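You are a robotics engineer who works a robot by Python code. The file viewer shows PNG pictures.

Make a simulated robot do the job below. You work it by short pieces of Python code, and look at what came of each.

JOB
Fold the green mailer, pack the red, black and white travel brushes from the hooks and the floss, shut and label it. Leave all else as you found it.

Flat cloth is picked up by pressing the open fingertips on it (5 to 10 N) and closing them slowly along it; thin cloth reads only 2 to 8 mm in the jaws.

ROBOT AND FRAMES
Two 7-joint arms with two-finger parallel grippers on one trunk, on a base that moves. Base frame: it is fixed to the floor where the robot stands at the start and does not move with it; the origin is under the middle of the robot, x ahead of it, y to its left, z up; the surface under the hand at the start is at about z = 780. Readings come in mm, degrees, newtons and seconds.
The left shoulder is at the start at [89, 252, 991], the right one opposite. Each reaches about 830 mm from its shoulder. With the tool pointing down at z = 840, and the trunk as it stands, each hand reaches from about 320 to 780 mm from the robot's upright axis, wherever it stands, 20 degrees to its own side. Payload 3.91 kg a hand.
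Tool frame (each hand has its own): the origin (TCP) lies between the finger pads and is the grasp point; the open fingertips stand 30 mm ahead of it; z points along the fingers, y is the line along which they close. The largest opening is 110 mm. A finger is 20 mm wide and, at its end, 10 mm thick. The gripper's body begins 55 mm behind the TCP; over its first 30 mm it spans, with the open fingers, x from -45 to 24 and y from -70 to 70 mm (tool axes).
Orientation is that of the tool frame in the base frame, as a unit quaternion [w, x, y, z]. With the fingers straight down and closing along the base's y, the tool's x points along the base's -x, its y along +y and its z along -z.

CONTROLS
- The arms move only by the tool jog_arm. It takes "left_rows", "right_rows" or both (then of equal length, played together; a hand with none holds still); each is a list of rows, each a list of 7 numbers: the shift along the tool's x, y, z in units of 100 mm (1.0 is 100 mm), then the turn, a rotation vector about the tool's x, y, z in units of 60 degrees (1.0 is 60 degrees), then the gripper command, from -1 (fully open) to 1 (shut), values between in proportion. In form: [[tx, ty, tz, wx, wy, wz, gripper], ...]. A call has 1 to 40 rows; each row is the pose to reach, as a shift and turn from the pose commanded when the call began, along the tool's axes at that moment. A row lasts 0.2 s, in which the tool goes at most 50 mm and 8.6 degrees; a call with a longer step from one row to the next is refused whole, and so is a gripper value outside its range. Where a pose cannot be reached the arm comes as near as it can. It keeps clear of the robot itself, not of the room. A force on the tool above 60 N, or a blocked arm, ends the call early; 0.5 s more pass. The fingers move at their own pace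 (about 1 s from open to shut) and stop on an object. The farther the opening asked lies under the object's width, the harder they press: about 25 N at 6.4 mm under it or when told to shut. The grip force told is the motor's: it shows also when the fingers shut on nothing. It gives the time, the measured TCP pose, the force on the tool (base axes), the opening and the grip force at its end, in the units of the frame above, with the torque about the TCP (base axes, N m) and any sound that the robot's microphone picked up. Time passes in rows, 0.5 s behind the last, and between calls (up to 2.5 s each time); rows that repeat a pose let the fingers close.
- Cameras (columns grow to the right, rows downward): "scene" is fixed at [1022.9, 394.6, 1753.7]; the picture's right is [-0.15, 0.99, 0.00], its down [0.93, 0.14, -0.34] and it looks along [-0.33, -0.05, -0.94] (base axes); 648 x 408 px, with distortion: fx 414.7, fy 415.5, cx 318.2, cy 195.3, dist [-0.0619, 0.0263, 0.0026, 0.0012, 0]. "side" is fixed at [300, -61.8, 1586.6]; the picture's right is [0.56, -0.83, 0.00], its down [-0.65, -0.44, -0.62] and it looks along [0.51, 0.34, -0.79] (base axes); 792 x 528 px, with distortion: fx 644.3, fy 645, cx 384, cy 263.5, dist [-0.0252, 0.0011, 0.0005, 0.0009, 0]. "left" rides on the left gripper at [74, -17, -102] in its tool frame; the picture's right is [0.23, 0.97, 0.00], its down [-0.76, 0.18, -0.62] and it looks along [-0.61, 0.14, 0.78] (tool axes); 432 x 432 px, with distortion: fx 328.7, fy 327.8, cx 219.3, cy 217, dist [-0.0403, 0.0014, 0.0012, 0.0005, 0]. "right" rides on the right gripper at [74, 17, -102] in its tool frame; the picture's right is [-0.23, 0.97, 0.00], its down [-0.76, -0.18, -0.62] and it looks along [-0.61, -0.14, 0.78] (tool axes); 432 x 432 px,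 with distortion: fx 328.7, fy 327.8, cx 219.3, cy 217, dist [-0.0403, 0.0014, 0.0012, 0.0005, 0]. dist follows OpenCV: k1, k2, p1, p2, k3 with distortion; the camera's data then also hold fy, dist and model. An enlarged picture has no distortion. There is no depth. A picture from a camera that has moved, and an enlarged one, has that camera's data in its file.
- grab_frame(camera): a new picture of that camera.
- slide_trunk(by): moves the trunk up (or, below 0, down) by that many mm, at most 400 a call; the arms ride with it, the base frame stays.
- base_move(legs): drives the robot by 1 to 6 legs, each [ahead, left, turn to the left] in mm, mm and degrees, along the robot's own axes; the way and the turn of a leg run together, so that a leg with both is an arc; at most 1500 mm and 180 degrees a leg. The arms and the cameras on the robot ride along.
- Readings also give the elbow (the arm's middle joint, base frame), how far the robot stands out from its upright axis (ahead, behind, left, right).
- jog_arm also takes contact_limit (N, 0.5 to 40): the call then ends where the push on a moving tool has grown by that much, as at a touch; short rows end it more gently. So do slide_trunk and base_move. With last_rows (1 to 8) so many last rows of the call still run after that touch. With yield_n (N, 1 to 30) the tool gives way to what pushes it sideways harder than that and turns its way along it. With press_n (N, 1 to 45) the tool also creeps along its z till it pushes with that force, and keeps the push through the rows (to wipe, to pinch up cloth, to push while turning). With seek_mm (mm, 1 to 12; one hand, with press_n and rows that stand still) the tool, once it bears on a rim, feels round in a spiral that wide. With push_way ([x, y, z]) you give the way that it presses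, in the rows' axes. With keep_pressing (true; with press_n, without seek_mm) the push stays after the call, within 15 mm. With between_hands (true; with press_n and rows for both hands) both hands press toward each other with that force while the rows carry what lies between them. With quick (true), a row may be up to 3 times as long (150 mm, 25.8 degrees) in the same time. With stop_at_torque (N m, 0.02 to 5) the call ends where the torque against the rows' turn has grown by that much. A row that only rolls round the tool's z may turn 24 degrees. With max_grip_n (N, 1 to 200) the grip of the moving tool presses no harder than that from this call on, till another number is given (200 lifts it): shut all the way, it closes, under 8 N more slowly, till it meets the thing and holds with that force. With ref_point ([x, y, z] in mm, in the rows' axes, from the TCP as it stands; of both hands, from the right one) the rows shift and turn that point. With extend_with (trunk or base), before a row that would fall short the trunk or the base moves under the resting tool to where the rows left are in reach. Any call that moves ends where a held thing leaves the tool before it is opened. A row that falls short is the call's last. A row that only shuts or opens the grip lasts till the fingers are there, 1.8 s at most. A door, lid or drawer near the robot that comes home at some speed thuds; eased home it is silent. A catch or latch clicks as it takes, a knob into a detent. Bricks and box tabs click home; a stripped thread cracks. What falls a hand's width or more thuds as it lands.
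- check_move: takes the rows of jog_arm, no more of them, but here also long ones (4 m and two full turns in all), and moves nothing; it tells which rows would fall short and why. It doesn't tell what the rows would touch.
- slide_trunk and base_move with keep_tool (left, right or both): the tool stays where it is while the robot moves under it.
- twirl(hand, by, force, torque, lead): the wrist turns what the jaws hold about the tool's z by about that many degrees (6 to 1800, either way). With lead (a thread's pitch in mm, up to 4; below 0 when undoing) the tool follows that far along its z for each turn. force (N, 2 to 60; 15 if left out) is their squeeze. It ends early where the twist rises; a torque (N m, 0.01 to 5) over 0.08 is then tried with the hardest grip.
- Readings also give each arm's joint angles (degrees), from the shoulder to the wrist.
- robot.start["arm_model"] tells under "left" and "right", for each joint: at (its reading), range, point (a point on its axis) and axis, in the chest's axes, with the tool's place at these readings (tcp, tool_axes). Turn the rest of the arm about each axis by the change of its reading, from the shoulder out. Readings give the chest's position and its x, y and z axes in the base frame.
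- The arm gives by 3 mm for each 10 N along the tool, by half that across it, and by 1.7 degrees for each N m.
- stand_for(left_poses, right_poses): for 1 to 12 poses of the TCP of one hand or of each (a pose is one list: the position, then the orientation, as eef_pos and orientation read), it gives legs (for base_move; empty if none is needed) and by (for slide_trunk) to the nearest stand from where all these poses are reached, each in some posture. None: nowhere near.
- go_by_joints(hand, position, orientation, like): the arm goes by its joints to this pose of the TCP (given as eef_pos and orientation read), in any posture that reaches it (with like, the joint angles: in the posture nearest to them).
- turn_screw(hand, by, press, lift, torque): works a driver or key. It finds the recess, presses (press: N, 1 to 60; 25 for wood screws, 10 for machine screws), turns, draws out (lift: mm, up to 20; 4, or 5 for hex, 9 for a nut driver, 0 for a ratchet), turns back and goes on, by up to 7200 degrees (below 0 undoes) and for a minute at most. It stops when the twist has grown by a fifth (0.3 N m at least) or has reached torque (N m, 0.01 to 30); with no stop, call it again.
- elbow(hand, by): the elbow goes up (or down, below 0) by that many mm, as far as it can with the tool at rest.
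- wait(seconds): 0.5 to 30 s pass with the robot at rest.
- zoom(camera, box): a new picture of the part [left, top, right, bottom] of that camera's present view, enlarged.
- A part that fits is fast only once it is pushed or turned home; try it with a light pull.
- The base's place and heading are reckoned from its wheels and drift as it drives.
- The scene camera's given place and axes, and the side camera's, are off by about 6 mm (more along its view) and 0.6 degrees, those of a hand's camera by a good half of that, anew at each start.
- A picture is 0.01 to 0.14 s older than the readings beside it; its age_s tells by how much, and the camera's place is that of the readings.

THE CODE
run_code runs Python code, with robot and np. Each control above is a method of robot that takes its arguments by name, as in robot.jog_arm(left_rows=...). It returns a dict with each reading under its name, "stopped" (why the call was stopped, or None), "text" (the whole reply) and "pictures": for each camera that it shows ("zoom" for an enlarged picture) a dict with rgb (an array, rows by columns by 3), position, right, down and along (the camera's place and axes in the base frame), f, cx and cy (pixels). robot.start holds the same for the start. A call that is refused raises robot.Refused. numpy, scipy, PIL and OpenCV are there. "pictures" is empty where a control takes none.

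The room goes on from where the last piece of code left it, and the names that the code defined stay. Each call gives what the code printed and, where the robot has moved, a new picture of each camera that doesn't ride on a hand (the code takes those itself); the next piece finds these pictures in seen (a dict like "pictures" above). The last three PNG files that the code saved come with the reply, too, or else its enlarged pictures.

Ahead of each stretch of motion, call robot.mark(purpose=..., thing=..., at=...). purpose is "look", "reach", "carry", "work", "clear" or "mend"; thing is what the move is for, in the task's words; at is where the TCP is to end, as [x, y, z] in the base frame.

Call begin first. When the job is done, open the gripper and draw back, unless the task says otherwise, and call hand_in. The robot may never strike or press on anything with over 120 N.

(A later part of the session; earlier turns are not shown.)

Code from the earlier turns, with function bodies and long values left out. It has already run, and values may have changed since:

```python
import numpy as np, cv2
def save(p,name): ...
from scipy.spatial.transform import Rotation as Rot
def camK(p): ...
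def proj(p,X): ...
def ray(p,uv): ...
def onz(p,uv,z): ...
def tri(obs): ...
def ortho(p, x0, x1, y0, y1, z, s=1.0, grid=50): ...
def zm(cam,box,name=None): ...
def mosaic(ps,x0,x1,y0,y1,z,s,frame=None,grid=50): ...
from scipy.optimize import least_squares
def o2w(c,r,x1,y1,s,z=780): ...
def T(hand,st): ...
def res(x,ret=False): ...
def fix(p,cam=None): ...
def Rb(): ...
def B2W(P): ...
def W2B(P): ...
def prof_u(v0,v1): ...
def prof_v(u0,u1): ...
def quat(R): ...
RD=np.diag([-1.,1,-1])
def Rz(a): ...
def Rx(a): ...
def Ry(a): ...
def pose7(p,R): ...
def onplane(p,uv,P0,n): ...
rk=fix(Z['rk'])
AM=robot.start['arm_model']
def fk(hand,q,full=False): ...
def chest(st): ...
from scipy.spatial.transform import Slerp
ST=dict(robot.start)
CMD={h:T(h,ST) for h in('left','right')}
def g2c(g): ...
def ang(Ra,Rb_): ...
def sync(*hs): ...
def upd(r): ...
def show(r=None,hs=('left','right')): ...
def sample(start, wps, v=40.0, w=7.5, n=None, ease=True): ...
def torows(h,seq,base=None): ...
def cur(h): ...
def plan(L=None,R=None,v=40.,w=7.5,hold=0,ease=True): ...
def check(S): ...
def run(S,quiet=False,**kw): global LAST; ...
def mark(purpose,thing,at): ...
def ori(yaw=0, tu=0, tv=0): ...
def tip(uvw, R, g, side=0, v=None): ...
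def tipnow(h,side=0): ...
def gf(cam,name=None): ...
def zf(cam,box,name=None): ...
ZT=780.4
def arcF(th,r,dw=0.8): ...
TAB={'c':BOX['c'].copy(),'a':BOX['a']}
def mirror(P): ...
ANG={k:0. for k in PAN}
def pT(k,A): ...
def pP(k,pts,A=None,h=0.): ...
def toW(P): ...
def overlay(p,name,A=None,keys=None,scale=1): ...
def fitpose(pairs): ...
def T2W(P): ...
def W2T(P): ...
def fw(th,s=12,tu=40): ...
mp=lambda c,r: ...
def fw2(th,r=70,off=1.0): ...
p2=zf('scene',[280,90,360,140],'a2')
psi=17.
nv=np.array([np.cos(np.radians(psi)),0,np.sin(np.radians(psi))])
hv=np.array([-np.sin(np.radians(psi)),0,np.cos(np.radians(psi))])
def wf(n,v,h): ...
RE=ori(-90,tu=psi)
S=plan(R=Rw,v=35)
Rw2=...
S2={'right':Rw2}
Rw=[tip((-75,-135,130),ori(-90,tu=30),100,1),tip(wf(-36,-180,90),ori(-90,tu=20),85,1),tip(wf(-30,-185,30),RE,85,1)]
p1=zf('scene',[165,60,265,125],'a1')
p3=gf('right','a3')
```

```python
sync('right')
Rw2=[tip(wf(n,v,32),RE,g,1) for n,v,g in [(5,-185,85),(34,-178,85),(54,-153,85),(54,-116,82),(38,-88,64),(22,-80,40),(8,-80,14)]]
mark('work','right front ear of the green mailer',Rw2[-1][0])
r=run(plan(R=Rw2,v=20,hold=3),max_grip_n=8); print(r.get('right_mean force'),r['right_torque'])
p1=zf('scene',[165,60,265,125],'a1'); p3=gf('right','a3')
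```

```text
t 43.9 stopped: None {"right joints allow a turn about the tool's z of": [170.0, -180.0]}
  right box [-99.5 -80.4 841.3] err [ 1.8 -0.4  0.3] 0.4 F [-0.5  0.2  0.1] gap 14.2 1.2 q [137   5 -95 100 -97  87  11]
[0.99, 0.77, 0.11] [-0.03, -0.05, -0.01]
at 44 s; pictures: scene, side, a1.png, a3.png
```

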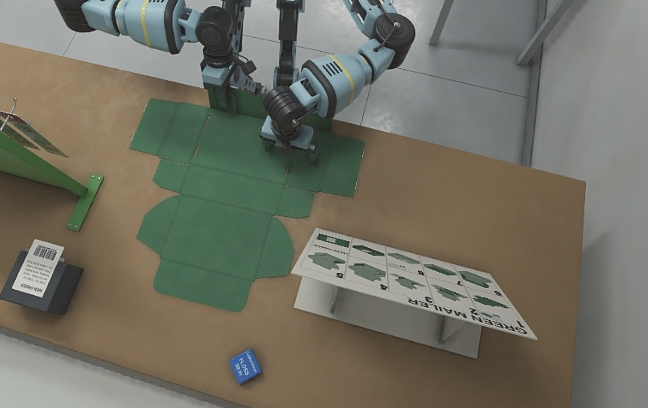

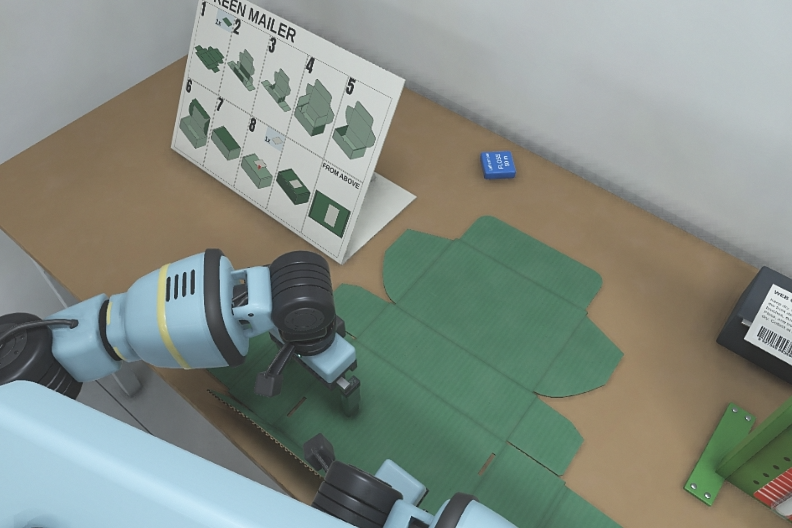

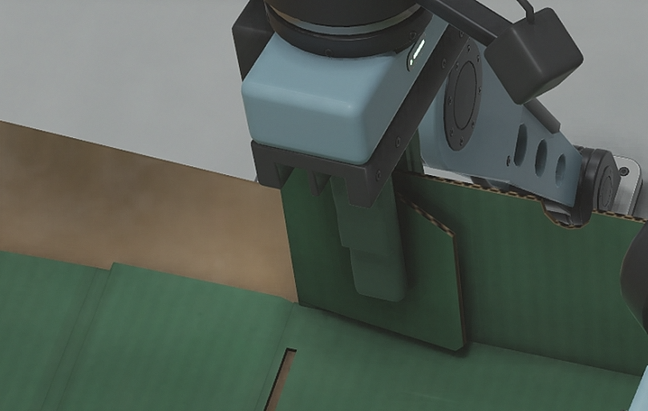

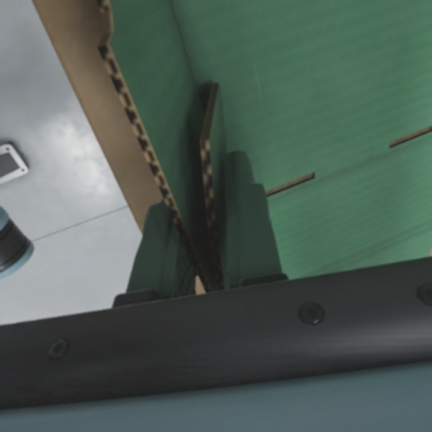

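```python
sync('right')
p0,R0=CMD['right']
r=run({'right':[(p0,R0,5)]*3},max_grip_n=8,quiet=True); print(r['right_finger_gap'],r['right_finger_force'])
Rw=[tip(wf(22,-82,42),RE,40,1),tip(wf(34,-92,70),RE,64,1),tip(wf(30,-125,104),RE,70,1)]
mark('clear','right front ear of the green mailer',Rw[-1][0])
r=run(plan(R=Rw,v=30),max_grip_n=200)
p1=zf('scene',[165,60,265,125],'a1'); p3=gf('right','a3'); p2=zf('side',[300,380,520,528],'a2')
ANG['eFR']=88
overlay(p1,'a1'); overlay(p3,'a3',scale=2)
```

```text
10.5 9.1
t 46.5 stopped: None {"right joints allow a turn about the tool's z of": [160.0, -180.0]}
  right box [-130.2 -123.9  907.4] err [-2.1  1.1 -0.7] 0.2 F [-0.8  0.3  0.1] gap 70.2 0.0 q [143  12 -89 110 -90  92  13]
at 47 s; pictures: scene, side, a2.png, a1.png, a3.png
```

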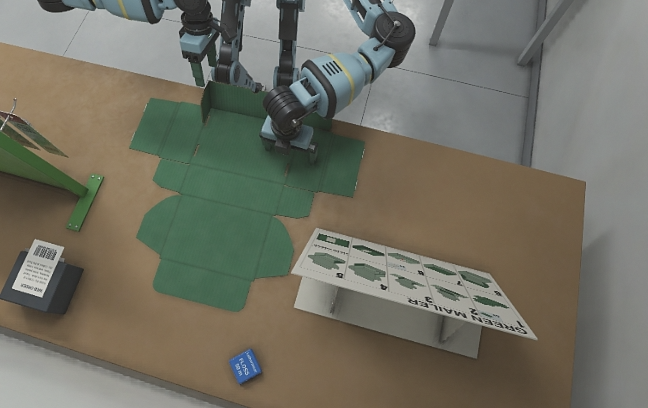

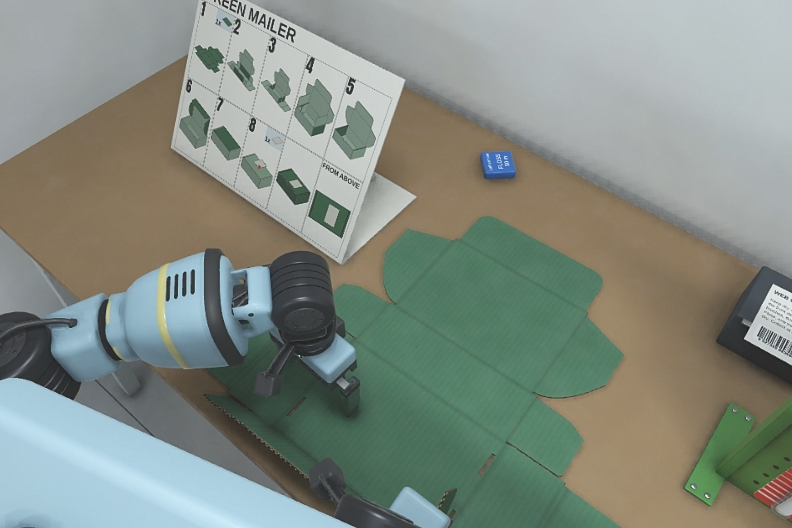

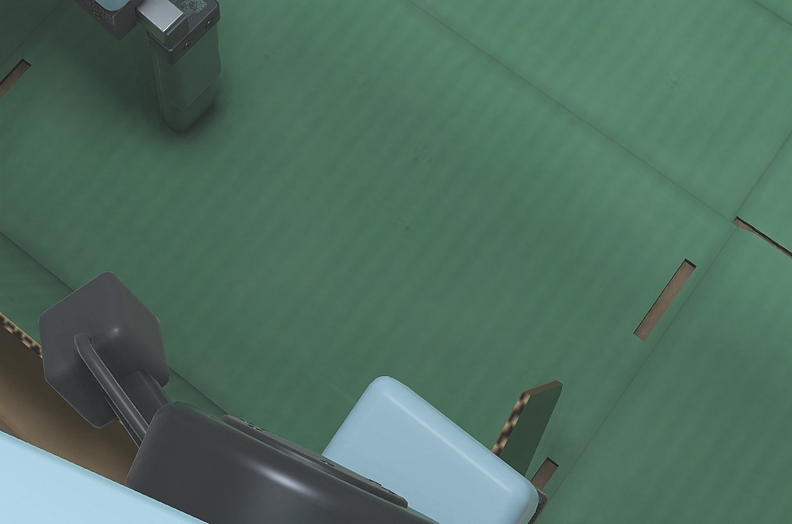

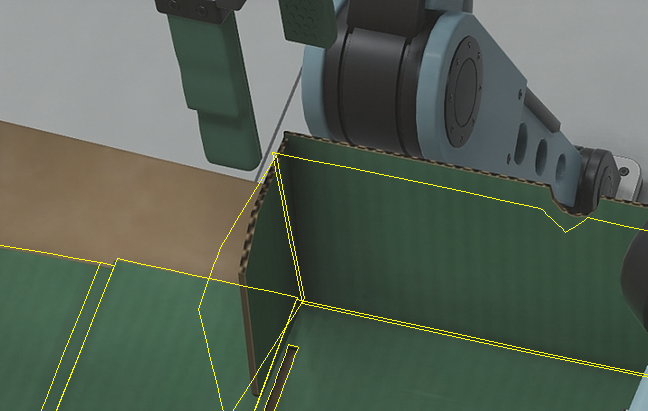

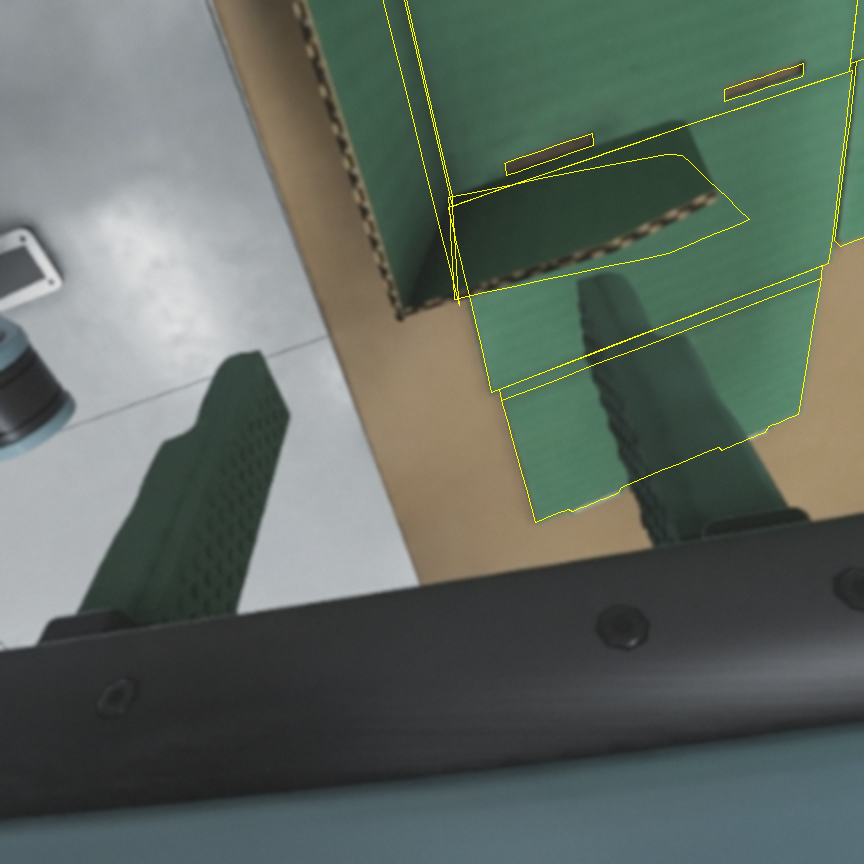

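```python
def fitang(keys,obs,A=None):
    # obs: (picture, pixel, panel, flat uv)
    A=dict(A or ANG)
    def f(x):
        A.update(zip(keys,x)); r=[]
        for p,px,k,uv in obs:
            X=toW(pP(k,[uv],A))[0]; t,v=ray(p,px); d=X-t; r+=list(d-v[0]*(d@v[0]))
        return np.array(r)
    s=least_squares(f,[A[k] for k in keys]); f(s.x); print({k:round(A[k],1) for k in keys},'rms',round(float(np.sqrt(np.mean(s.fun**2))),2)); ANG.update({k:A[k] for k in keys})
fitang(['F','eFR'],[(p1,(286,132),'F',(-167.2,-125.5)),(p3,(200.5,159),'F',(-167.2,-125.5)),(p1,(243,274),'eFR',(-150,-205.5)),(p3,(357.5,99),'eFR',(-150,-205.5)),(p2,(558,381),'eFR',(-150,-205.5))])
```

```text
{'F': np.float64(64.8), 'eFR': np.float64(96.9)} rms 2.51
at 47 s; pictures: none, as the robot has not moved
```

```python
RT=Rz(TAB['a'])
def f3pose(al,uc,vc,beta=42,tcp=(-75,-183),lift=0.,g=0,yaw=0.):
    b=np.radians(beta); z=np.array([np.cos(b),np.sin(b),0]); x=np.array([-np.sin(b),np.cos(b),0]); R0=np.c_[x,np.cross(z,x),z]
    p=Rz(yaw)@Ry(al)@np.array([tcp[0]-84.2,tcp[1],0.])+np.array([uc,vc,1+lift+ZT])
    return (T2W(p),RT@Rz(yaw)@Ry(al)@R0,g)
def f3path(uc0,uc1,vc0,vc1,amax,a1,beta=42,step=10):
    out=[]
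    for al in list(np.arange(0,amax,step))+[amax]:
        s=min(1,(1-np.cos(np.radians(al)))/(1-np.cos(np.radians(a1))))
        out.append(f3pose(al,uc0+(uc1-uc0)*s,vc0+(vc1-vc0)*s,beta))
    return out
for args in [(-77,-170,0,50,150,60),(-77,-140,0,50,150,60),(-77,-77,0,0,150,60),(-77,-170,-40,-40,150,70)]:
    P=f3path(*args); pre=(P[0][0]-P[0][1][:,2]*50,P[0][1],40)
    print(args); check({'right':[pre]+P})
```

```text
(-77, -170, 0, 50, 150, 60)
17 rows; check: right hand would fall short: row 1, 2, 3, 4, 5, 6, 7, 8 (row 1: joint 4 at its end (1 is at the shoulder); short by 97.0 mm and 45.0 degrees; another posture of the arm reaches the last pose; with extend_with the robot looks for a place from which the rows are in reach)
(-77, -140, 0, 50, 150, 60)
17 rows; check: right hand would fall short: row 1, 2, 3, 4, 5, 6, 7, 17 (row 1: joint 4 at its end (1 is at the shoulder); short by 97.0 mm and 45.0 degrees; the last pose is in reach with the trunk moved by -100.0 mm; with extend_with the robot looks for a place from which the rows are in reach)
(-77, -77, 0, 0, 150, 60)
17 rows; check: right hand would fall short: row 1, 2, 3, 4, 5, 6, 7, 16, 17 (row 1: joint 4 at its end (1 is at the shoulder); short by 97.0 mm and 45.0 degrees; no clear posture reaches the last pose from here; it does with the base 100.0 mm ahead and 0.0 to the left and the trunk moved by -150.0; with extend_with the robot looks for a place from which the rows are in reach)
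(-77, -170, -40, -40, 150, 70)
17 rows; check: right hand would fall short: row 1, 2, 3, 4, 5, 6, 7, 8, 9 (row 1: joint 4 at its end (1 is at the shoulder); short by 118.0 mm and 49.0 degrees; another posture of the arm reaches the last pose; with extend_with the robot looks for a place from which the rows are in reach)
at 47 s; pictures: scene, side
```

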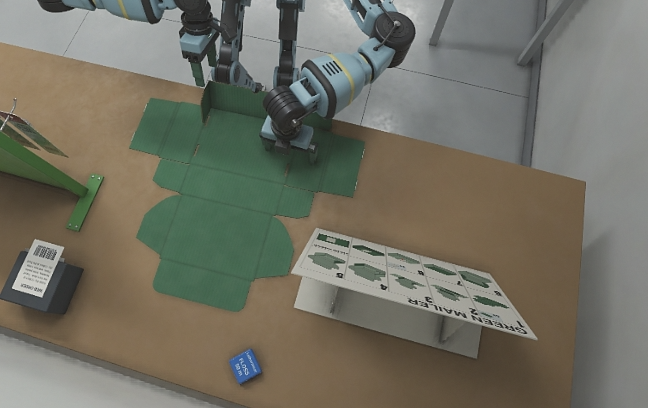

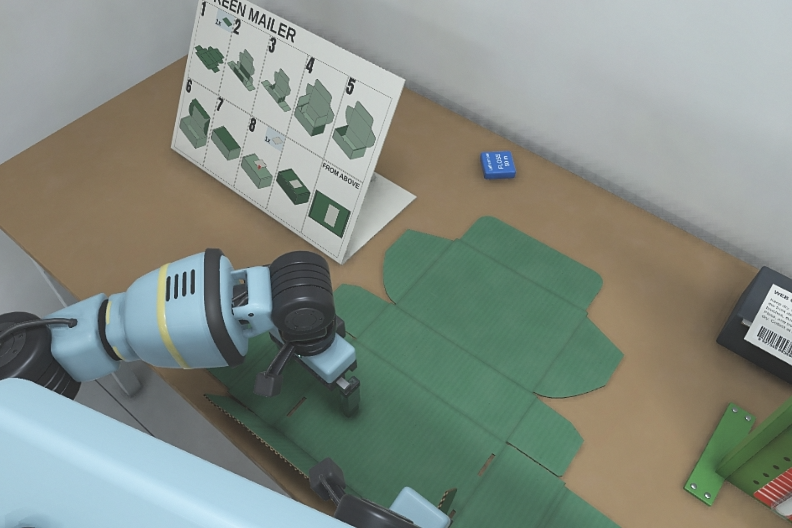

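```python
def ik(hand,P,R,q0,cp,cR,reg=0.0,iters=60,qref=None):
    lim=np.array(AM[hand]['range'],float); lo,hi=lim[:,0]+2,lim[:,1]-2
    Pt=cR.T@(P-cp); Rt=cR.T@R; q=np.clip(np.array(q0,float),lo,hi)
    for it in range(iters):
        p,Rr,pts,axs=fkf(hand,q)
        e=np.r_[Pt-p,200*Rot.from_matrix(Rt@Rr.T).as_rotvec()]
        if np.linalg.norm(e)<0.3 and it>3: break
        J=np.r_[np.cross(axs,p-pts).T,200*axs.T]
        mid=(lo+hi)/2; x=(q-mid)/((hi-lo)/2); gsec=-0.06*x**7
        free=np.ones(7,bool)
        for _ in range(3):
            Jf=J*free; Ji=Jf.T@np.linalg.inv(Jf@Jf.T+25*np.eye(6)); dq=Ji@e+(np.eye(7)-Ji@Jf)@(gsec*free)
            dq*=min(1,0.35/max(1e-9,np.abs(dq).max())); qn=q+np.degrees(dq)
            bad=((qn<lo)&(q<=lo+1e-6))|((qn>hi)&(q>=hi-1e-6))
            if not (bad&free).any(): break
            free&=~bad
        q=np.clip(qn,lo,hi)
    p,Rr,pts,axs=fkf(hand,q)
    return q,np.linalg.norm(Pt-p)+3.5*ang(Rt,Rr),cp+pts@cR.T
_A={h:(np.array([np.array(a)/np.linalg.norm(a) for a in AM[h]['axis']]),np.array(AM[h]['point']),np.array(AM[h]['at']),np.array(AM[h]['tcp']),Rot.from_matrix(np.array(AM[h]['tool_axes']).T).as_matrix()) for h in AM}
def fkf(h,q):
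    ax,pt,at,tcp,Rt=_A[h]; Ri=Rot.from_rotvec(ax*np.radians(q-at)[:,None]).as_matrix()
    R=np.eye(3);t=np.zeros(3);pts=np.empty((7,3));axs=np.empty((7,3))
    for i in range(7):
        pts[i]=R@pt[i]+t; axs[i]=R@ax[i]; t=R@(pt[i]-Ri[i]@pt[i])+t; R=R@Ri[i]
    return R@tcp+t,R@Rt,pts,axs
def stance(dx,dy,dth):
    cp,cR=chest(ST); o=np.r_[ST['robot x, y, heading'][:2],0]
    return o+Rz(dth)@(cp-o)+[dx,dy,0],Rz(dth)@cR
def follow(hand,P,st=(0,0,0),q0=None,verbose=False):
    cp,cR=stance(*st); q=np.array(q0 if q0 is not None else ST[hand+'_joint angles']); errs=[];Q=[];PT=[]
    for p in P:
        q,e,pts=ik(hand,p[0],p[1],q,cp,cR); errs.append(e);Q.append(q);PT.append(pts)
        if verbose: print(np.round(q).astype(int),round(e,1),'elbow',np.round(W2T(pts[3])),'wrist',np.round(W2T(pts[5])),'wr chest',np.round(cR.T@(pts[5]-cp)))
    return np.array(errs),np.array(Q),np.array(PT)
for j4 in (2,90,130,144):
    q=np.array(AM['right']['at']); q[3]=j4; pts=fkf('right',q)[2]; print(j4,np.linalg.norm(pts[5]-pts[1]))
import time; t0=time.time()
P=f3path(-77,-150,0,30,150,60,step=15); P=[(P[0][0]-P[0][1][:,2]*45,P[0][1],40)]+P
out=[]
for dx in(-100,-50,0,50,100):
  for dy in(-300,-200,-100,0):
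    for dth in(-15,0,15,30):
        e,Q,PT=follow('right',P,(dx,dy,dth)); out.append((round(e.max()),dx,dy,dth))
print(sorted(out)[:25],time.time()-t0)
```

```text
2 640.9547818502282
90 495.3368104940093
130 325.72205489342815
144 256.0383424599954
[(13, -50, -300, 30), (30, 0, -300, 30), (45, 0, -200, 15), (47, -50, -200, 15), (55, 0, -300, 15), (59, -100, -300, 30), (59, -100, -200, 30), (62, -50, -200, 30), (62, 50, -300, 30), (68, 0, -200, 30), (72, 50, -200, 15), (77, -50, -100, 15), (78, 50, -300, 15), (81, 0, -100, 0), (88, 0, -200, 0), (88, 0, -100, 15), (89, -100, -100, 15), (91, 50, -100, 0), (92, -100, -200, 15), (92, -50, -300, 15), (94, 100, -300, 30), (99, 50, -200, 30), (104, 100, -300, 15), (104, 100, -200, 15), (106, -50, -100, 0)] 30.869741201400757
at 47 s; pictures: none, as the robot has not moved
```

```python
def earpose(al,be,uc,vc,h=53.,v=168.,lift=0.,g=0,yaw=0.):
    # left hand along -v on the left front ear; al = base angle about back crease, be = front wall angle
    hd=Ry(be)@np.array([-1.,0,0]); z=np.array([0,-1.,0]); R0=np.c_[hd,np.cross(z,hd),z]
    p=np.array([-168.4,v,0])+h*hd
    return (T2W(Rz(yaw)@Ry(al)@p+np.array([uc,vc,1+lift+ZT])),RT@Rz(yaw)@Ry(al)@R0,g)
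UC,VC=-98.,-85.
def Bpath(uc,vc,yaw=0.):
    AB=[(0,65),(3,80),(10,92),(25,92),(40,92),(55,92),(70,92),(85,92),(100,92),(112,88),(124,79),(136,69)]
    return [earpose(a,b,uc,vc,lift=18*np.sin(np.radians(min(180,a*180/105))),yaw=yaw) for a,b in AB]
P=[earpose(0,65,UC,VC,v=250,g=40)]+Bpath(UC,VC)
for st in [(55,95,-6),(70,100,-6),(40,140,-6),(70,0,0)]:
    pre=sample((T2W([-175,140,ZT+140]),RT@RD,110),[P[0]],v=100,w=25)
    e,Q,PT=follow('left',pre+P,st,verbose=(st==(55,95,-6))); print(st,np.round(e.max(),1),Q.min(0),Q.max(0))
```

```text
[ 129   56  -72  125  108 -103   75] 0.0 elbow [-295.  424. 1013.] wrist [-172.  156. 1105.] wr chest [223. 243. 285.]
[128  59 -72 125 111 -99  75] 0.0 elbow [-309.  435. 1008.] wrist [-171.  173. 1097.] wr chest [229. 260. 280.]
[126  62 -71 125 114 -95  76] 0.0 elbow [-324.  445. 1002.] wrist [-170.  191. 1087.] wr chest [236. 278. 272.]
[123  65 -71 126 117 -91  75] 0.0 elbow [-341.  456.  996.] wrist [-170.  211. 1074.] wr chest [243. 297. 262.]
[120  69 -71 126 121 -86  75] 0.0 elbow [-360.  466.  989.] wrist [-172.  231. 1058.] wr chest [251. 318. 248.]
[117  73 -71 126 125 -81  73] 0.0 elbow [-382.  475.  984.] wrist [-176.  252. 1039.] wr chest [259. 339. 230.]
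[113  77 -71 127 130 -76  71] 0.0 elbow [-406.  483.  981.] wrist [-182.  273. 1017.] wr chest [266. 360. 209.]
[109  81 -72 127 135 -71  67] 0.0 elbow [-429.  489.  980.] wrist [-191.  292.  993.] wr chest [274. 379. 184.]
[105  85 -73 128 141 -66  63] 0.0 elbow [-450.  494.  981.] wrist [-202.  309.  967.] wr chest [280. 396. 157.]
[101  88 -75 128 148 -63  57] 0.0 elbow [-467.  496.  984.] wrist [-215.  323.  941.] wr chest [285. 410. 128.]
[ 98  91 -78 129 154 -60  51] 0.0 elbow [-482.  497.  988.] wrist [-229.  335.  916.] wr chest [288. 421.  99.]
[ 96  93 -81 129 161 -58  45] 0.0 elbow [-492.  498.  991.] wrist [-244.  343.  892.] wr chest [291. 430.  72.]
[ 150   96 -138  129  162  -58   46] 0.1 elbow [-512.  497.  966.] wrist [-259.  349.  870.] wr chest [292. 436.  45.]
[ 156  101 -145  130  162  -58   47] 6.5 elbow [-535.  494.  948.] wrist [-277.  354.  854.] wr chest [286. 440.  21.]
[ 154  106 -145  131  162  -58   48] 17.4 elbow [-560.  489.  937.] wrist [-297.  357.  843.] wr chest [277. 444.   0.]
[ 154  106 -145  131  162  -58   48] 17.4 elbow [-560.  489.  937.] wrist [-297.  357.  843.] wr chest [277. 444.   0.]
[ 150   95 -145  142  162  -37   48] 50.9 elbow [-509.  497.  965.] wrist [-306.  287.  865.] wr chest [256. 374.  13.]
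[ 155   95 -145  142  162  -37   71] 53.9 elbow [-504.  497.  966.] wrist [-296.  286.  882.] wr chest [255. 373.  32.]
[ 161   94 -145  142  162  -35   96] 57.8 elbow [-499.  497.  968.] wrist [-284.  285.  905.] wr chest [250. 372.  58.]
[ 168   94 -145  142  162  -33  118] 66.9 elbow [-494.  497.  970.] wrist [-274.  284.  933.] wr chest [242. 371.  87.]
[ 168   93 -145  142  162  -28  134] 111.0 elbow [-489.  497.  975.] wrist [-272.  281.  935.] wr chest [242. 368.  89.]
[ 84  68 -45 120 159 -46 162] 0.0 elbow [-385.  466.  913.] wrist [-150.  273.  966.] wr chest [323. 359. 186.]
[ 95  64 -56 110 162 -49 170] 19.3 elbow [-352.  452.  919.] wrist [-105.  273.  963.] wr chest [362. 359. 210.]
[ 95  56 -58  99 162 -54 170] 72.9 elbow [-322.  428.  900.] wrist [-58. 272. 931.] wr chest [418. 358. 212.]
[ 95  49 -60  85 162 -60 170] 119.8 elbow [-293.  398.  882.] wrist [-12. 271. 891.] wr chest [479. 357. 207.]
[ 97  42 -62  70 162 -68 170] 140.6 elbow [-265.  367.  877.] wrist [ 29. 272. 866.] wr chest [526. 357. 210.]
[ 114   14  -92    4  162 -113  170] 191.5 elbow [-181.  215.  924.] wrist [110. 297. 863.] wr chest [594. 382. 256.]
[ 111   12  -72    4  162 -113  170] 121.5 elbow [-181.  209.  919.] wrist [108. 284. 841.] wr chest [605. 369. 237.]
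(55, 95, -6) 191.5 [  83.8   12.4 -145.     4.   107.7 -113.    45.3] [168.  106.  -45.4 142.  162.  -27.8 170. ]
(70, 100, -6) 188.3 [  82.8   13.1 -145.     4.   108.8 -113.    44.5] [168.  106.8 -45.3 142.  162.  -30.1 170. ]
(40, 140, -6) 188.1 [  11.5    7.4  -89.9    4.   105.8 -105.9   48. ] [129.   85.5  -0.5 136.5 162.  -36.7 170. ]
(70, 0, 0) 140.1 [  73.6   14.  -145.     4.   107.5 -113.    42.3] [168.  106.2 -30.6 133.9 162.  -44.2 170. ]
at 47 s; pictures: none, as the robot has not moved
```

```python
rng=np.random.default_rng(0)
def sols(hand,P,R,st,n=25):
    cp,cR=stance(*st); lim=np.array(AM[hand]['range'],float); out=[]
    for i in range(n):
        q0=lim[:,0]+(lim[:,1]-lim[:,0])*rng.uniform(0.1,0.9,7)
        q,e,pts=ik(hand,P,R,q0,cp,cR,iters=80)
        if e<1 and all(np.abs(q-o[0]).max()>25 for o in out): out.append((q,pts))
    return out
P=Bpath(UC,VC); Pr=P[::-1]+[earpose(0,65,UC,VC,v=235,g=40)]
for st in [(55,95,-6),(55,170,-6),(55,0,0),(20,170,-20)]:
    print(st)
    for q,pts in sols('left',P[-1][0],P[-1][1],st,20):
        e,Q,PT=follow('left',Pr,st,q0=q)
        print('  ',round(e.max(),1),np.round(q).astype(int),'->',np.round(Q[-1]).astype(int),'elb z',np.round(PT[:,3,2].min()))
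```

```text
(55, 95, -6)
   0.0 [ 129   33 -123   54   29   75    0] -> [ 101   94 -102  131   -1   54 -151] elb z 964.0
   287.5 [  91    0   24   54   75 -110 -139] -> [  61    3   49  142  138 -113 -170] elb z 680.0
   0.0 [-57 145  70  54  17  73   5] -> [ -48   85   49  131   -4   54 -147] elb z 969.0
   0.0 [ 89   6  12  54 -92 103  42] -> [ 24  14  30 131 -59 103 -79] elb z 662.0
   287.5 [  88   15   -8   54  107  -93 -139] -> [  61    3   49  142  138 -113 -170] elb z 680.0
   0.0 [ 96  30 -46  54 -38  78  31] -> [ 10  43  20 131 -46  75 -99] elb z 746.0
   0.0 [107  35 -73  54 -15  73  20] -> [  37   96  -41  131    6   54 -159] elb z 907.0
(55, 170, -6)
   141.4 [ 136  -13  145   55  -58 -110  170] -> [ 150  -10  145  139 -108 -113  -51] elb z 1024.0
   288.3 [  91   15  -24   55  116  -80 -141] -> [  62    5   24  142  119 -113 -170] elb z 686.0
   247.9 [136 -13 145  55 122 110 -10] -> [ 164  -21  145  131   82  113 -170] elb z 1023.0
   0.0 [ 88   1   4  55 -91  94  42] -> [ 23  14  15 136 -69  90 -80] elb z 662.0
   0.0 [ 94  19 -36  55 -52  75  36] -> [ 18  38   5 136 -59  67 -91] elb z 709.0
   288.3 [  90   -5   17   55   76 -101 -139] -> [  62    5   24  142  119 -113 -170] elb z 686.0
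   288.3 [  99   25  -53   55  145  -70 -150] -> [  62    5   24  142  119 -113 -170] elb z 686.0
   0.0 [ 127   26 -120   55   29   68    0] -> [  72   83  -71  136   -4   37 -147] elb z 898.0
(55, 0, 0)
   0.0 [106  23 -50  30 -36  96  23] -> [  15   51   19  117  -36   86 -105] elb z 776.0
   0.0 [ 119   26 -105   30   12   93   10] -> [  98   93  -94  117   -4   71 -146] elb z 946.0
   0.1 [100  11   6  30 -90 109  30] -> [ 32  22  32 117 -52 111 -80] elb z 669.0
   284.2 [ 100   12    0   30   97 -107 -150] -> [  62    0   58  140  144 -113 -170] elb z 684.0
(20, 170, -20)
   67.2 [ 139    3  145   63  -65 -113  163] -> [ 147   12  144  137 -113 -112  -56] elb z 1047.0
   0.0 [ 87  41 -35  63 -41  71  34] -> [  1  33  29 137 -52  71 -96] elb z 732.0
   0.0 [-41 139  36  63  46  73 -10] -> [ -35   69   37  137  -13   45 -140] elb z 937.0
   17.3 [ 139   41 -144   63 -134  -73  170] -> [  52  103  -65  137 -158  -47    2] elb z 976.0
   220.3 [139   3 145  63 115 113 -17] -> [ 168   26  145  124   54   94 -170] elb z 1047.0
   1.8 [107  50 -78  63  -6  64  16] -> [ 135  107 -136  137   -6   44 -148] elb z 923.0
   1.8 [ 135   45 -132   63   36   69   -6] -> [ 135  107 -136  137   -6   44 -148] elb z 960.0
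at 47 s; pictures: none, as the robot has not moved
```

```python
GT=(-64,-270); GB=84
def Gpath(uc0,uc1,vc,amax,a1=40,step=10,yaw=0.):
    out=[]
    for al in list(np.arange(0,amax,step))+[amax]:
        s=min(1,al/a1); s=s*s*(3-2*s)
        out.append(f3pose(al,uc0+(uc1-uc0)*s,vc,GB,GT,lift=3*np.sin(np.radians(al)),yaw=yaw))
    return out
sync('right')
P=Gpath(-97,-128,10,145)
pre=(P[0][0]-P[0][1][:,2]*78,P[0][1],40)
mid=(T2W([-235,-260,ZT+125]),Slerp([0,1],Rot.from_matrix([CMD['right'][1],pre[1]]))(0.42).as_matrix(),55)
mid2=(T2W([-250,-345,ZT+45]),Slerp([0,1],Rot.from_matrix([CMD['right'][1],pre[1]]))(0.85).as_matrix(),45)
S=plan(R=[mid,mid2,pre]); print(len(S['right']))
check({'right':S['right']+P})
e,Q,PT=follow('right',S['right'][::3]+P,verbose=True)
```

```text
16
32 rows; check: right hand would fall short: row 5, 6, 7, 8, 9, 10, 11, 12, 13, 14, 15, 16, 17, 18, 19, 20, 21, 22, 23 (row 5: joint 4 at its end (1 is at the shoulder); short by 4.0 mm and 1.0 degrees; another posture of the arm reaches the last pose; with extend_with the robot looks for a place from which the rows are in reach)
[143  17 -89 118 -93  90  12] 0.0 elbow [-202. -464. 1088.] wrist [-264. -161. 1086.] wr chest [195. -13. 242.]
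[ 141   34  -88  139 -106   82    8] 0.0 elbow [-222. -559. 1070.] wrist [-306. -262. 1066.] wr chest [ 164. -108.  195.]
[ 106   49  -53  142 -107   80  -29] 68.2 elbow [-268. -639.  930.] wrist [-272. -358. 1055.] wr chest [ 190. -207.  200.]
[ 53  80 -25 142 -82  28 -93] 67.6 elbow [-437. -748.  932.] wrist [-266. -491.  944.] wr chest [ 248. -341.  105.]
[   1   77    9  141  -36   18 -167] 0.0 elbow [-500. -755.  919.] wrist [-304. -524.  862.] wr chest [ 263. -369.   15.]
[  16   44    1  127  -55   54 -169] 0.0 elbow [-548. -665.  757.] wrist [-273. -526.  781.] wr chest [ 334. -375.  -33.]
[  28   40  -15  129  -69   45 -160] 0.0 elbow [-506. -635.  730.] wrist [-265. -449.  781.] wr chest [ 348. -299.  -23.]
[  30   43  -15  133  -70   42 -143] 0.0 elbow [-491. -650.  744.] wrist [-267. -449.  811.] wr chest [ 328. -299.   -1.]
[  34   48  -16  137  -71   39 -126] 0.0 elbow [-475. -666.  761.] wrist [-270. -449.  840.] wr chest [ 309. -298.   21.]
[  38   51  -18  139  -72   37 -110] 0.0 elbow [-456. -678.  779.] wrist [-269. -449.  867.] wr chest [ 295. -299.   44.]
[ 45  54 -19 139 -71  37 -96] 0.0 elbow [-432. -683.  794.] wrist [-257. -449.  891.] wr chest [ 290. -300.   70.]
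[ 53  54 -22 136 -69  38 -83] 0.0 elbow [-407. -682.  806.] wrist [-236. -449.  912.] wr chest [ 294. -302.  100.]
[ 60  54 -24 132 -66  40 -72] 0.0 elbow [-384. -678.  815.] wrist [-212. -449.  929.] wr chest [ 303. -305.  128.]
[ 66  53 -27 127 -63  43 -63] 0.0 elbow [-364. -670.  822.] wrist [-185. -449.  942.] wr chest [ 317. -308.  153.]
[ 71  51 -29 121 -60  46 -56] 0.0 elbow [-345. -661.  827.] wrist [-157. -449.  950.] wr chest [ 336. -311.  176.]
[ 76  49 -32 115 -57  49 -49] 0.0 elbow [-328. -651.  832.] wrist [-128. -449.  952.] wr chest [ 357. -314.  195.]
[ 79  47 -34 108 -54  52 -43] 0.0 elbow [-313. -639.  835.] wrist [ -99. -449.  950.] wr chest [ 382. -317.  210.]
[ 82  45 -37 101 -52  55 -38] 0.0 elbow [-300. -627.  838.] wrist [ -71. -449.  942.] wr chest [ 410. -320.  220.]
[ 85  42 -39  94 -49  58 -33] 0.0 elbow [-288. -615.  839.] wrist [ -44. -449.  930.] wr chest [ 439. -323.  226.]
[ 87  40 -41  87 -47  61 -28] 0.0 elbow [-278. -602.  840.] wrist [ -20. -449.  912.] wr chest [ 468. -326.  226.]
[ 88  37 -43  79 -44  64 -24] 0.0 elbow [-270. -588.  839.] wrist [   1. -449.  891.] wr chest [ 497. -328.  221.]
[ 88  36 -44  76 -43  66 -21] 0.0 elbow [-266. -582.  838.] wrist [  10. -449.  879.] wr chest [ 511. -329.  217.]
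at 47 s; pictures: scene, side
```

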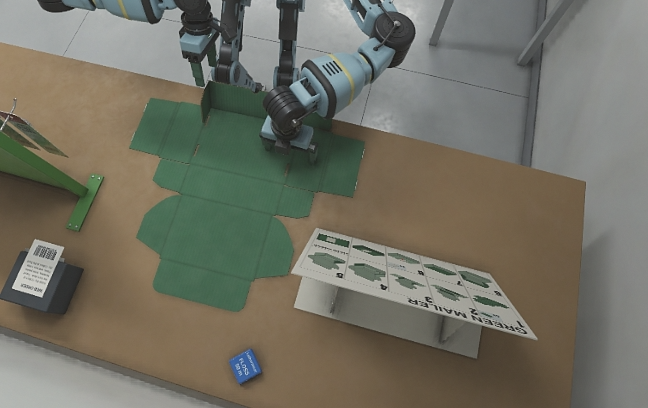

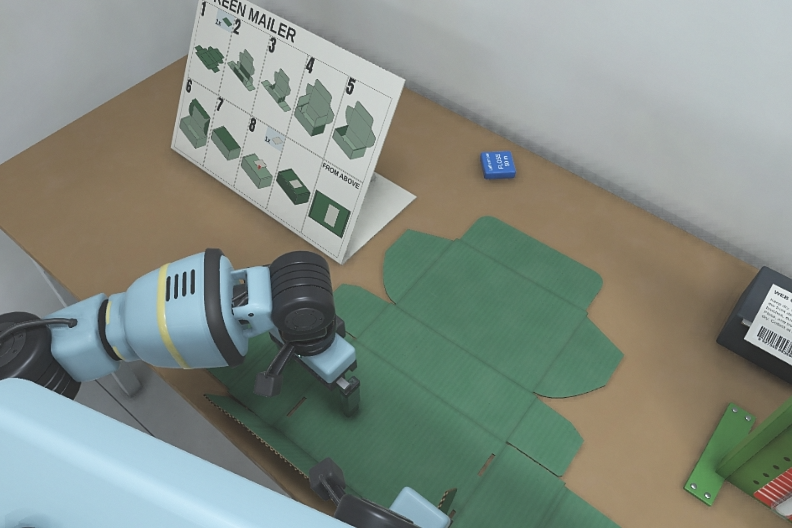

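```python
for st in [(0,110,-6),(10,150,-6),(20,190,-6),(-10,150,0),(0,130,-12)]:
    q0=ik('right',*CMD['right'],ST['right_joint angles'],*stance(*st))[0]
    e,Q,PT=follow('right',S['right'][::2]+P,st,q0=q0); print(st,np.round(e.max(),1),Q.min(0).round(),Q.max(0).round(),'pinch',Q[-len(P)].round(),'elbow at pinch',W2T(PT[-len(P),3]).round(),'end',Q[-1].round(),W2T(PT[-1,3]).round())
```

```text
(0, 110, -6) 86.0 [  31.   30. -145.   57. -103.   24. -170.] [163. 104.  -7. 142. -21.  88.   0.] pinch [  31.   46.   -9.  118.  -51.   58. -169.] elbow at pinch [-550. -565.  755.] end [ 98.  35. -53.  57. -34.  81. -31.] [-295. -500.  875.]
(10, 150, -6) 122.9 [  72.   38. -145.   55.  -98.   25. -170.] [168. 113. -45. 142.  -4.  88.  -3.] pinch [ 159.   96. -145.  134.  -32.   33. -170.] elbow at pinch [-553. -623.  962.] end [108.  41. -75.  55. -16.  82. -40.] [-294. -488.  915.]
(20, 190, -6) 120.7 [  96.   43. -145.   52.  -96.   31. -170.] [168. 115. -52. 142.  11.  88.  -7.] pinch [ 168.  113. -145.  129.  -37.   53. -170.] elbow at pinch [-614. -563.  898.] end [ 124.   43. -112.   52.   11.   87.  -54.] [-285. -455.  973.]
(-10, 150, 0) 111.3 [  88.   45. -145.   57.  -98.   24. -170.] [168. 119. -44. 142.  11.  89.  -3.] pinch [ 168.  117. -145.  130.  -39.   51. -170.] elbow at pinch [-595. -594.  885.] end [ 124.   49. -111.   57.   11.   81.  -54.] [-282. -485.  975.]
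(0, 130, -12) 1.9 [  35.   23.  -88.   40. -104.   29. -169.] [141.  88.  -7. 142. -30.  89.  -6.] pinch [  41.   43.  -16.  112.  -52.   63. -168.] elbow at pinch [-557. -542.  746.] end [105.  23. -57.  40. -35.  89. -35.] [-299. -455.  894.]
at 47 s; pictures: none, as the robot has not moved
```

```python
sl=Slerp([0,1],Rot.from_matrix([CMD['right'][1],pre[1]]))
P=Gpath(-97,-122,10,145)
pre=(P[0][0]-P[0][1][:,2]*76,P[0][1],40)
way=[(T2W([-178,-215,ZT+140]),sl(0.3).as_matrix(),60),(T2W([-185,-315,ZT+110]),sl(0.65).as_matrix(),50),(T2W([-240,-345,ZT+75]),sl(0.93).as_matrix(),40),(pre[0]+RT@[0,-3,25],pre[1],40),pre]
S=plan(R=way); print(len(S['right']))
check({'right':S['right']+P})
e,Q,PT=follow('right',S['right'][::2]+P[:3],verbose=True)
```

```text
17
33 rows; check: right hand would fall short: row 8, 9, 10, 11, 12, 13, 14, 15, 16, 17, 18 (row 8: joint 4 at its end (1 is at the shoulder); short by 13.0 mm and 4.0 degrees; another posture of the arm reaches the last pose; with extend_with the robot looks for a place from which the rows are in reach)
[143  17 -89 115 -93  90  10] 0.0 elbow [-201. -462. 1088.] wrist [-254. -158. 1090.] wr chest [201. -11. 252.]
[ 142   27  -87  126 -101   84    5] 0.0 elbow [-210. -521. 1078.] wrist [-263. -217. 1086.] wr chest [191. -68. 239.]
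[ 139   40  -86  135 -109   75   -4] 0.0 elbow [-233. -589. 1055.] wrist [-270. -283. 1070.] wr chest [ 189. -134.  218.]
[ 125   56  -77  142 -116   64  -21] 4.3 elbow [-283. -665.  995.] wrist [-268. -360. 1042.] wr chest [ 200. -210.  191.]
[ 102   73  -63  142 -110   41  -51] 16.7 elbow [-368. -725.  954.] wrist [-254. -441.  996.] wr chest [ 231. -292.  157.]
[ 91  84 -65 142 -92  16 -86] 2.7 elbow [-427. -750.  968.] wrist [-265. -488.  947.] wr chest [ 248. -338.  108.]
[  17   85    0  140  -24   17 -169] 0.1 elbow [-465. -757.  957.] wrist [-275. -520.  903.] wr chest [ 262. -368.   65.]
[  15   65    3  135  -40   36 -168] 0.1 elbow [-511. -732.  850.] wrist [-276. -531.  853.] wr chest [ 290. -380.   23.]
[  16   44    1  127  -55   53 -169] 0.1 elbow [-546. -666.  758.] wrist [-273. -525.  781.] wr chest [ 335. -373.  -33.]
[  28   40  -15  129  -68   44 -160] 0.0 elbow [-505. -637.  731.] wrist [-265. -449.  781.] wr chest [ 348. -299.  -23.]
[  31   44  -16  133  -70   41 -143] 0.0 elbow [-489. -652.  745.] wrist [-266. -449.  811.] wr chest [ 329. -299.   -0.]
[  34   48  -17  136  -71   39 -127] 0.0 elbow [-472. -666.  762.] wrist [-267. -449.  840.] wr chest [ 311. -299.   23.]
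at 47 s; pictures: scene, side
```

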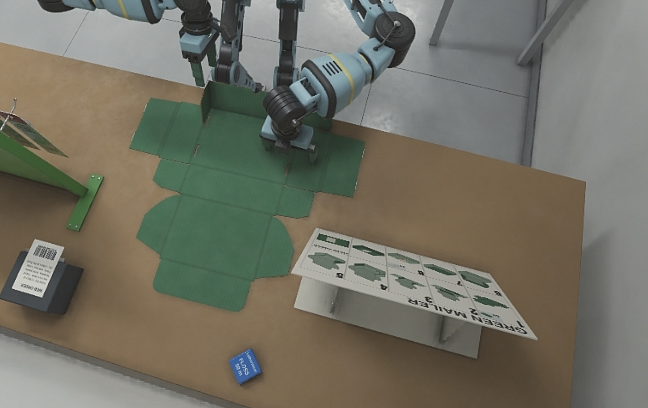

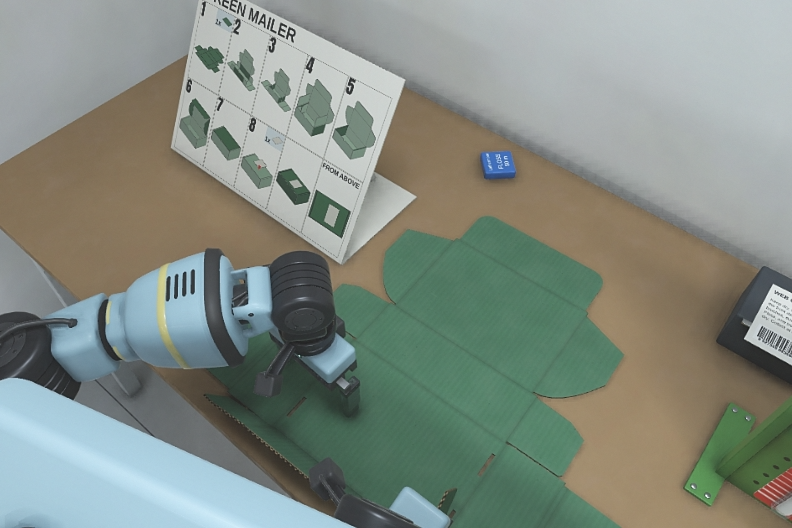

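```python
cp,cR=stance(0,0,0)
def jtrace(h,q0,q1,n=11):
    for s in np.linspace(0,1,n):
        q=np.array(q0)*(1-s)+np.array(q1)*s; p,R,pts,_=fkf(h,q); Pw=cp+cR@p; Rw_=cR@R
        print(round(s,1),'tcp',np.round(W2T(Pw)-[0,0,ZT]),'z',np.round(RT.T@Rw_[:,2],2),'x',np.round(RT.T@Rw_[:,0],2),'wrist',np.round(W2T(cp+cR@pts[5])-[0,0,ZT]),'elbow',np.round(W2T(cp+cR@pts[3])-[0,0,ZT]))
pre2=(pre[0]+RT@[-5,0,60],pre[1],40)
for tgt in (pre2,pre):
  for q0 in ([22,42,-8,128,-62,50,-165],[20,20,0,128,-80,60,-150],[10,5,10,128,-90,70,-140]):
    q,e,pts=ik('right',tgt[0],tgt[1],q0,cp,cR); print(q.round(),round(e,1),W2T(pts[3]).round())
qa=ik('right',pre2[0],pre2[1],[20,20,0,128,-80,60,-150],cp,cR)[0]
jtrace('right',ST['right_joint angles'],qa)
```

```text
[  18.   46.    7.  135.  -55.   51. -157.] 0.0 [-536. -677.  768.]
[  22.   29.   14.  135.  -67.   68. -147.] 0.0 [-545. -599.  706.]
[  25.   18.   18.  135.  -72.   80. -142.] 0.0 [-540. -542.  679.]
[  16.   41.    2.  127.  -57.   56. -167.] 0.1 [-551. -655.  748.]
[  18.   26.   10.  127.  -68.   71. -159.] 0.0 [-565. -586.  701.]
[  21.   16.   15.  127.  -73.   81. -155.] 0.0 [-564. -533.  678.]
0.0 tcp [-193. -129.  127.] z [ 0.3  0.  -1. ] x [-0.  1. -0.] wrist [-249. -131.  308.] elbow [-200. -435.  308.]
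0.1 tcp [-233. -110.  114.] z [ 0.1  0.2 -1. ] x [-0.3  0.9  0.2] wrist [-245. -146.  300.] elbow [-188. -444.  244.]
0.2 tcp [-263. -101.  115.] z [-0.1  0.4 -0.9] x [-0.5  0.8  0.4] wrist [-234. -170.  289.] elbow [-189. -455.  180.]
0.3 tcp [-279. -103.  123.] z [-0.3  0.5 -0.8] x [-0.6  0.5  0.6] wrist [-218. -202.  273.] elbow [-202. -469.  118.]
0.4 tcp [-283. -115.  131.] z [-0.4  0.7 -0.6] x [-0.7  0.2  0.7] wrist [-202. -241.  248.] elbow [-228. -484.   60.]
0.5 tcp [-277. -137.  134.] z [-0.5  0.8 -0.4] x [-0.7 -0.   0.7] wrist [-190. -285.  216.] elbow [-265. -501.    9.]
0.6 tcp [-266. -167.  130.] z [-0.4  0.9 -0.3] x [-0.8 -0.2  0.6] wrist [-187. -333.  179.] elbow [-311. -520.  -33.]
0.7 tcp [-255. -204.  118.] z [-0.3  0.9 -0.1] x [-0.8 -0.2  0.5] wrist [-194. -383.  141.] elbow [-366. -539.  -63.]
0.8 tcp [-249. -246.  101.] z [-0.2  1.  -0. ] x [-0.9 -0.2  0.3] wrist [-213. -433.  106.] elbow [-424. -559.  -80.]
0.9 tcp [-250. -291.   80.] z [-0.  1.  0.] x [-1.  -0.   0.2] wrist [-242. -481.   78.] elbow [-485. -580.  -84.]
1.0 tcp [-258. -336.   61.] z [ 0.1  1.  -0. ] x [-1.   0.1  0. ] wrist [-278. -524.   61.] elbow [-545. -599.  -74.]
at 47 s; pictures: none, as the robot has not moved
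```

```python
nT=RT[:,0]; c0=T2W([112,-380,866.9])
print('card',W2T(onplane(rk,[(42,89),(125,108),(317,261),(245,241),(105,115)],c0,nT)))
h0=onplane(rk,[(105,115)],c0,nT)[0]
print('hook',W2T(onplane(rk,[(66,163),(116,82),(119,50)],h0,RT[:,1])))
sl=Slerp([0,1],Rot.from_matrix([CMD['right'][1],pre[1]]))
way=[(T2W([-168,-215,ZT+138]),sl(0.28).as_matrix(),60),(T2W([-160,-345,ZT+110]),sl(0.66).as_matrix(),45)]
S=plan(R=way); check(S)
e,Q,PT=follow('right',S['right'][::2]+[S['right'][-1]],verbose=True)
qa=ik('right',pre[0]+[0,0,12],pre[1],[20,20,0,128,-80,60,-150],cp,cR)[0]; print(qa)
jtrace('right',Q[-1],qa)
```

```text
card [[ 112.  -411.5 1074.9]
 [ 112.  -357.5 1078.9]
 [ 112.  -381.1  866.3]
 [ 112.  -434.   868.6]
 [ 112.  -386.3 1058.6]]
hook [[ 146.1 -386.3 1064. ]
 [  93.1 -386.3 1063.2]
 [  77.5 -386.3 1071.8]]
11 rows; check: every row is in reach
[143  17 -89 115 -93  90  10] 0.0 elbow [-201. -461. 1087.] wrist [-251. -157. 1090.] wr chest [204. -10. 253.]
[ 141   28  -88  125 -101   84    3] 0.0 elbow [-211. -524. 1076.] wrist [-256. -219. 1084.] wr chest [198. -71. 242.]
[ 138   42  -86  135 -110   73   -7] 0.0 elbow [-240. -602. 1048.] wrist [-259. -295. 1067.] wr chest [ 198. -146.  221.]
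[ 131   60  -85  141 -116   57  -23] 0.0 elbow [-299. -680. 1013.] wrist [-258. -375. 1037.] wr chest [ 210. -226.  192.]
[ 125   75  -87  141 -113   36  -45] 0.0 elbow [-370. -728.  992.] wrist [-250. -444. 1001.] wr chest [ 231. -296.  163.]
[121  84 -91 137 -87  20 -85] 0.0 elbow [-422. -749.  987.] wrist [-241. -500.  965.] wr chest [ 255. -352.  136.]
[121  84 -91 137 -87  20 -85] 0.0 elbow [-422. -749.  987.] wrist [-241. -500.  965.] wr chest [ 255. -352.  136.]
[  19.1   26.5   10.8  128.8  -67.7   70.2 -156.4]
0.0 tcp [-160. -345.  110.] z [ 0.4  0.8 -0.4] x [-0.8  0.5  0.2] wrist [-241. -500.  184.] elbow [-422. -749.  206.]
0.1 tcp [-172. -314.   97.] z [ 0.3  0.8 -0.4] x [-0.9  0.4  0.2] wrist [-232. -474.  180.] elbow [-392. -738.  192.]
0.2 tcp [-186. -286.   87.] z [ 0.2  0.9 -0.5] x [-0.9  0.3  0.1] wrist [-226. -451.  173.] elbow [-369. -724.  167.]
0.3 tcp [-201. -262.   81.] z [ 0.1  0.9 -0.4] x [-1.   0.2  0.1] wrist [-222. -432.  164.] elbow [-354. -709.  134.]
0.4 tcp [-215. -245.   79.] z [ 0.   0.9 -0.4] x [-1.   0.1  0.1] wrist [-220. -420.  154.] elbow [-350. -693.   96.]
0.5 tcp [-225. -236.   79.] z [-0.   0.9 -0.3] x [-1.  -0.   0.1] wrist [-218. -415.  141.] elbow [-358. -676.   55.]
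0.6 tcp [-231. -237.   77.] z [-0.1  1.  -0.2] x [-1.  -0.1  0. ] wrist [-218. -420.  125.] elbow [-379. -659.   15.]
0.7 tcp [-234. -247.   72.] z [-0.1  1.  -0.2] x [-1.  -0.1  0. ] wrist [-220. -434.  104.] elbow [-410. -642.  -21.]
0.8 tcp [-235. -268.   60.] z [-0.   1.  -0.1] x [-1. -0.  0.] wrist [-228. -457.   78.] elbow [-453. -624.  -51.]
0.9 tcp [-240. -298.   40.] z [ 0.  1. -0.] x [-1.  0. -0.] wrist [-244. -488.   46.] elbow [-504. -607.  -71.]
1.0 tcp [-253. -336.   13.] z [ 0.1  1.  -0. ] x [-1.   0.1  0. ] wrist [-273. -524.   13.] elbow [-561. -588.  -79.]
at 47 s; pictures: scene, side
```

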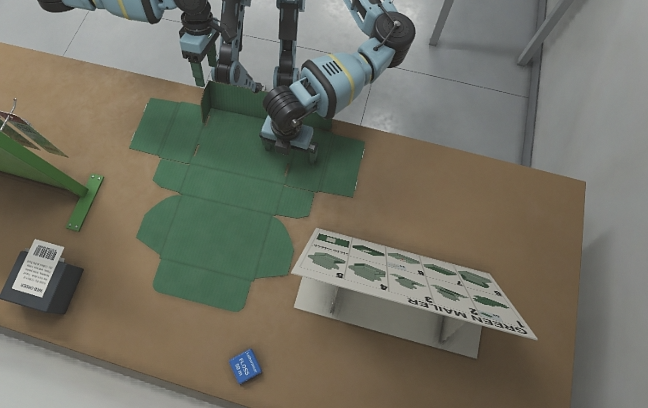

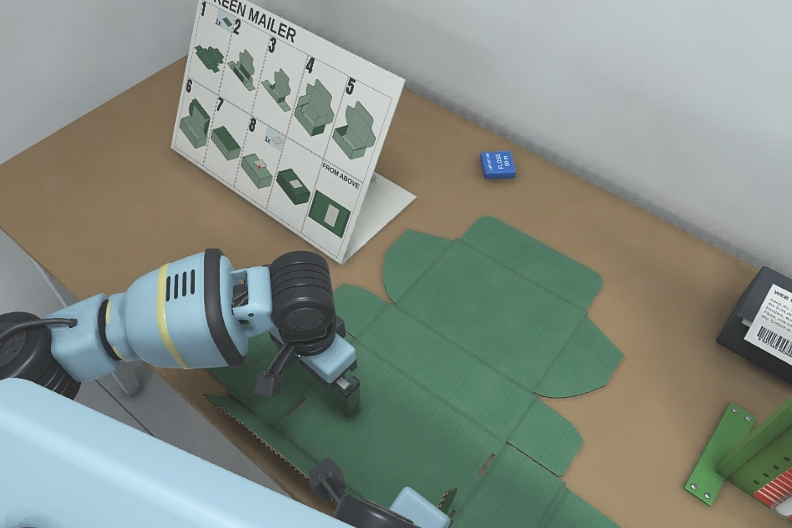

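```python
tg=pre[0]+RT@[-2,0,0]
mark('reach','right side flap of the green mailer',tg)
run(S); print(W2T(ST['right_elbow']))
qa=ik('right',tg,pre[1],[20,20,0,128,-80,60,-150],cp,cR)[0]
jtrace('right',ST['right_joint angles'],qa)
```

```text
t 49.4 stopped: None {"right joints allow a turn about the tool's z of": [250.0, -90.0]}
  right box [-102.9 -340.1  890.1] err [ 1.2  0.5 -0.3] 0.2 F [-1.3 -0.6 -0.7] gap 45.2 0.0 q [120  84 -90 137 -86  19 -86]
[-420.  -746.8  984.7]
0.0 tcp [-160. -345.  109.] z [ 0.4  0.8 -0.4] x [-0.8  0.5  0.2] wrist [-240. -500.  183.] elbow [-422. -749.  205.]
0.1 tcp [-171. -314.   95.] z [ 0.3  0.8 -0.4] x [-0.9  0.4  0.2] wrist [-231. -475.  177.] elbow [-392. -738.  190.]
0.2 tcp [-185. -286.   84.] z [ 0.2  0.9 -0.5] x [-0.9  0.3  0.1] wrist [-225. -451.  169.] elbow [-369. -724.  165.]
0.3 tcp [-200. -262.   78.] z [ 0.1  0.9 -0.4] x [-1.   0.2  0.1] wrist [-220. -433.  160.] elbow [-355. -709.  131.]
0.4 tcp [-213. -245.   75.] z [ 0.   0.9 -0.4] x [-1.   0.1  0.1] wrist [-218. -420.  149.] elbow [-352. -692.   93.]
0.5 tcp [-223. -237.   73.] z [-0.   0.9 -0.3] x [-1.  -0.   0.1] wrist [-216. -416.  135.] elbow [-361. -676.   52.]
0.6 tcp [-229. -237.   70.] z [-0.1  1.  -0.2] x [-1.  -0.1  0. ] wrist [-216. -421.  118.] elbow [-382. -658.   12.]
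0.7 tcp [-232. -248.   63.] z [-0.1  1.  -0.2] x [-1.  -0.1  0. ] wrist [-219. -435.   96.] elbow [-415. -641.  -24.]
0.8 tcp [-235. -268.   50.] z [-0.   1.  -0.1] x [-1. -0.  0.] wrist [-227. -457.   68.] elbow [-458. -623.  -53.]
0.9 tcp [-241. -298.   29.] z [ 0.  1. -0.] x [-1.  0. -0.] wrist [-245. -488.   35.] elbow [-509. -605.  -72.]
1.0 tcp [-255. -336.    1.] z [ 0.1  1.  -0. ] x [-1.   0.1  0. ] wrist [-275. -524.    1.] elbow [-567. -586.  -79.]
at 49 s; pictures: scene, side
```

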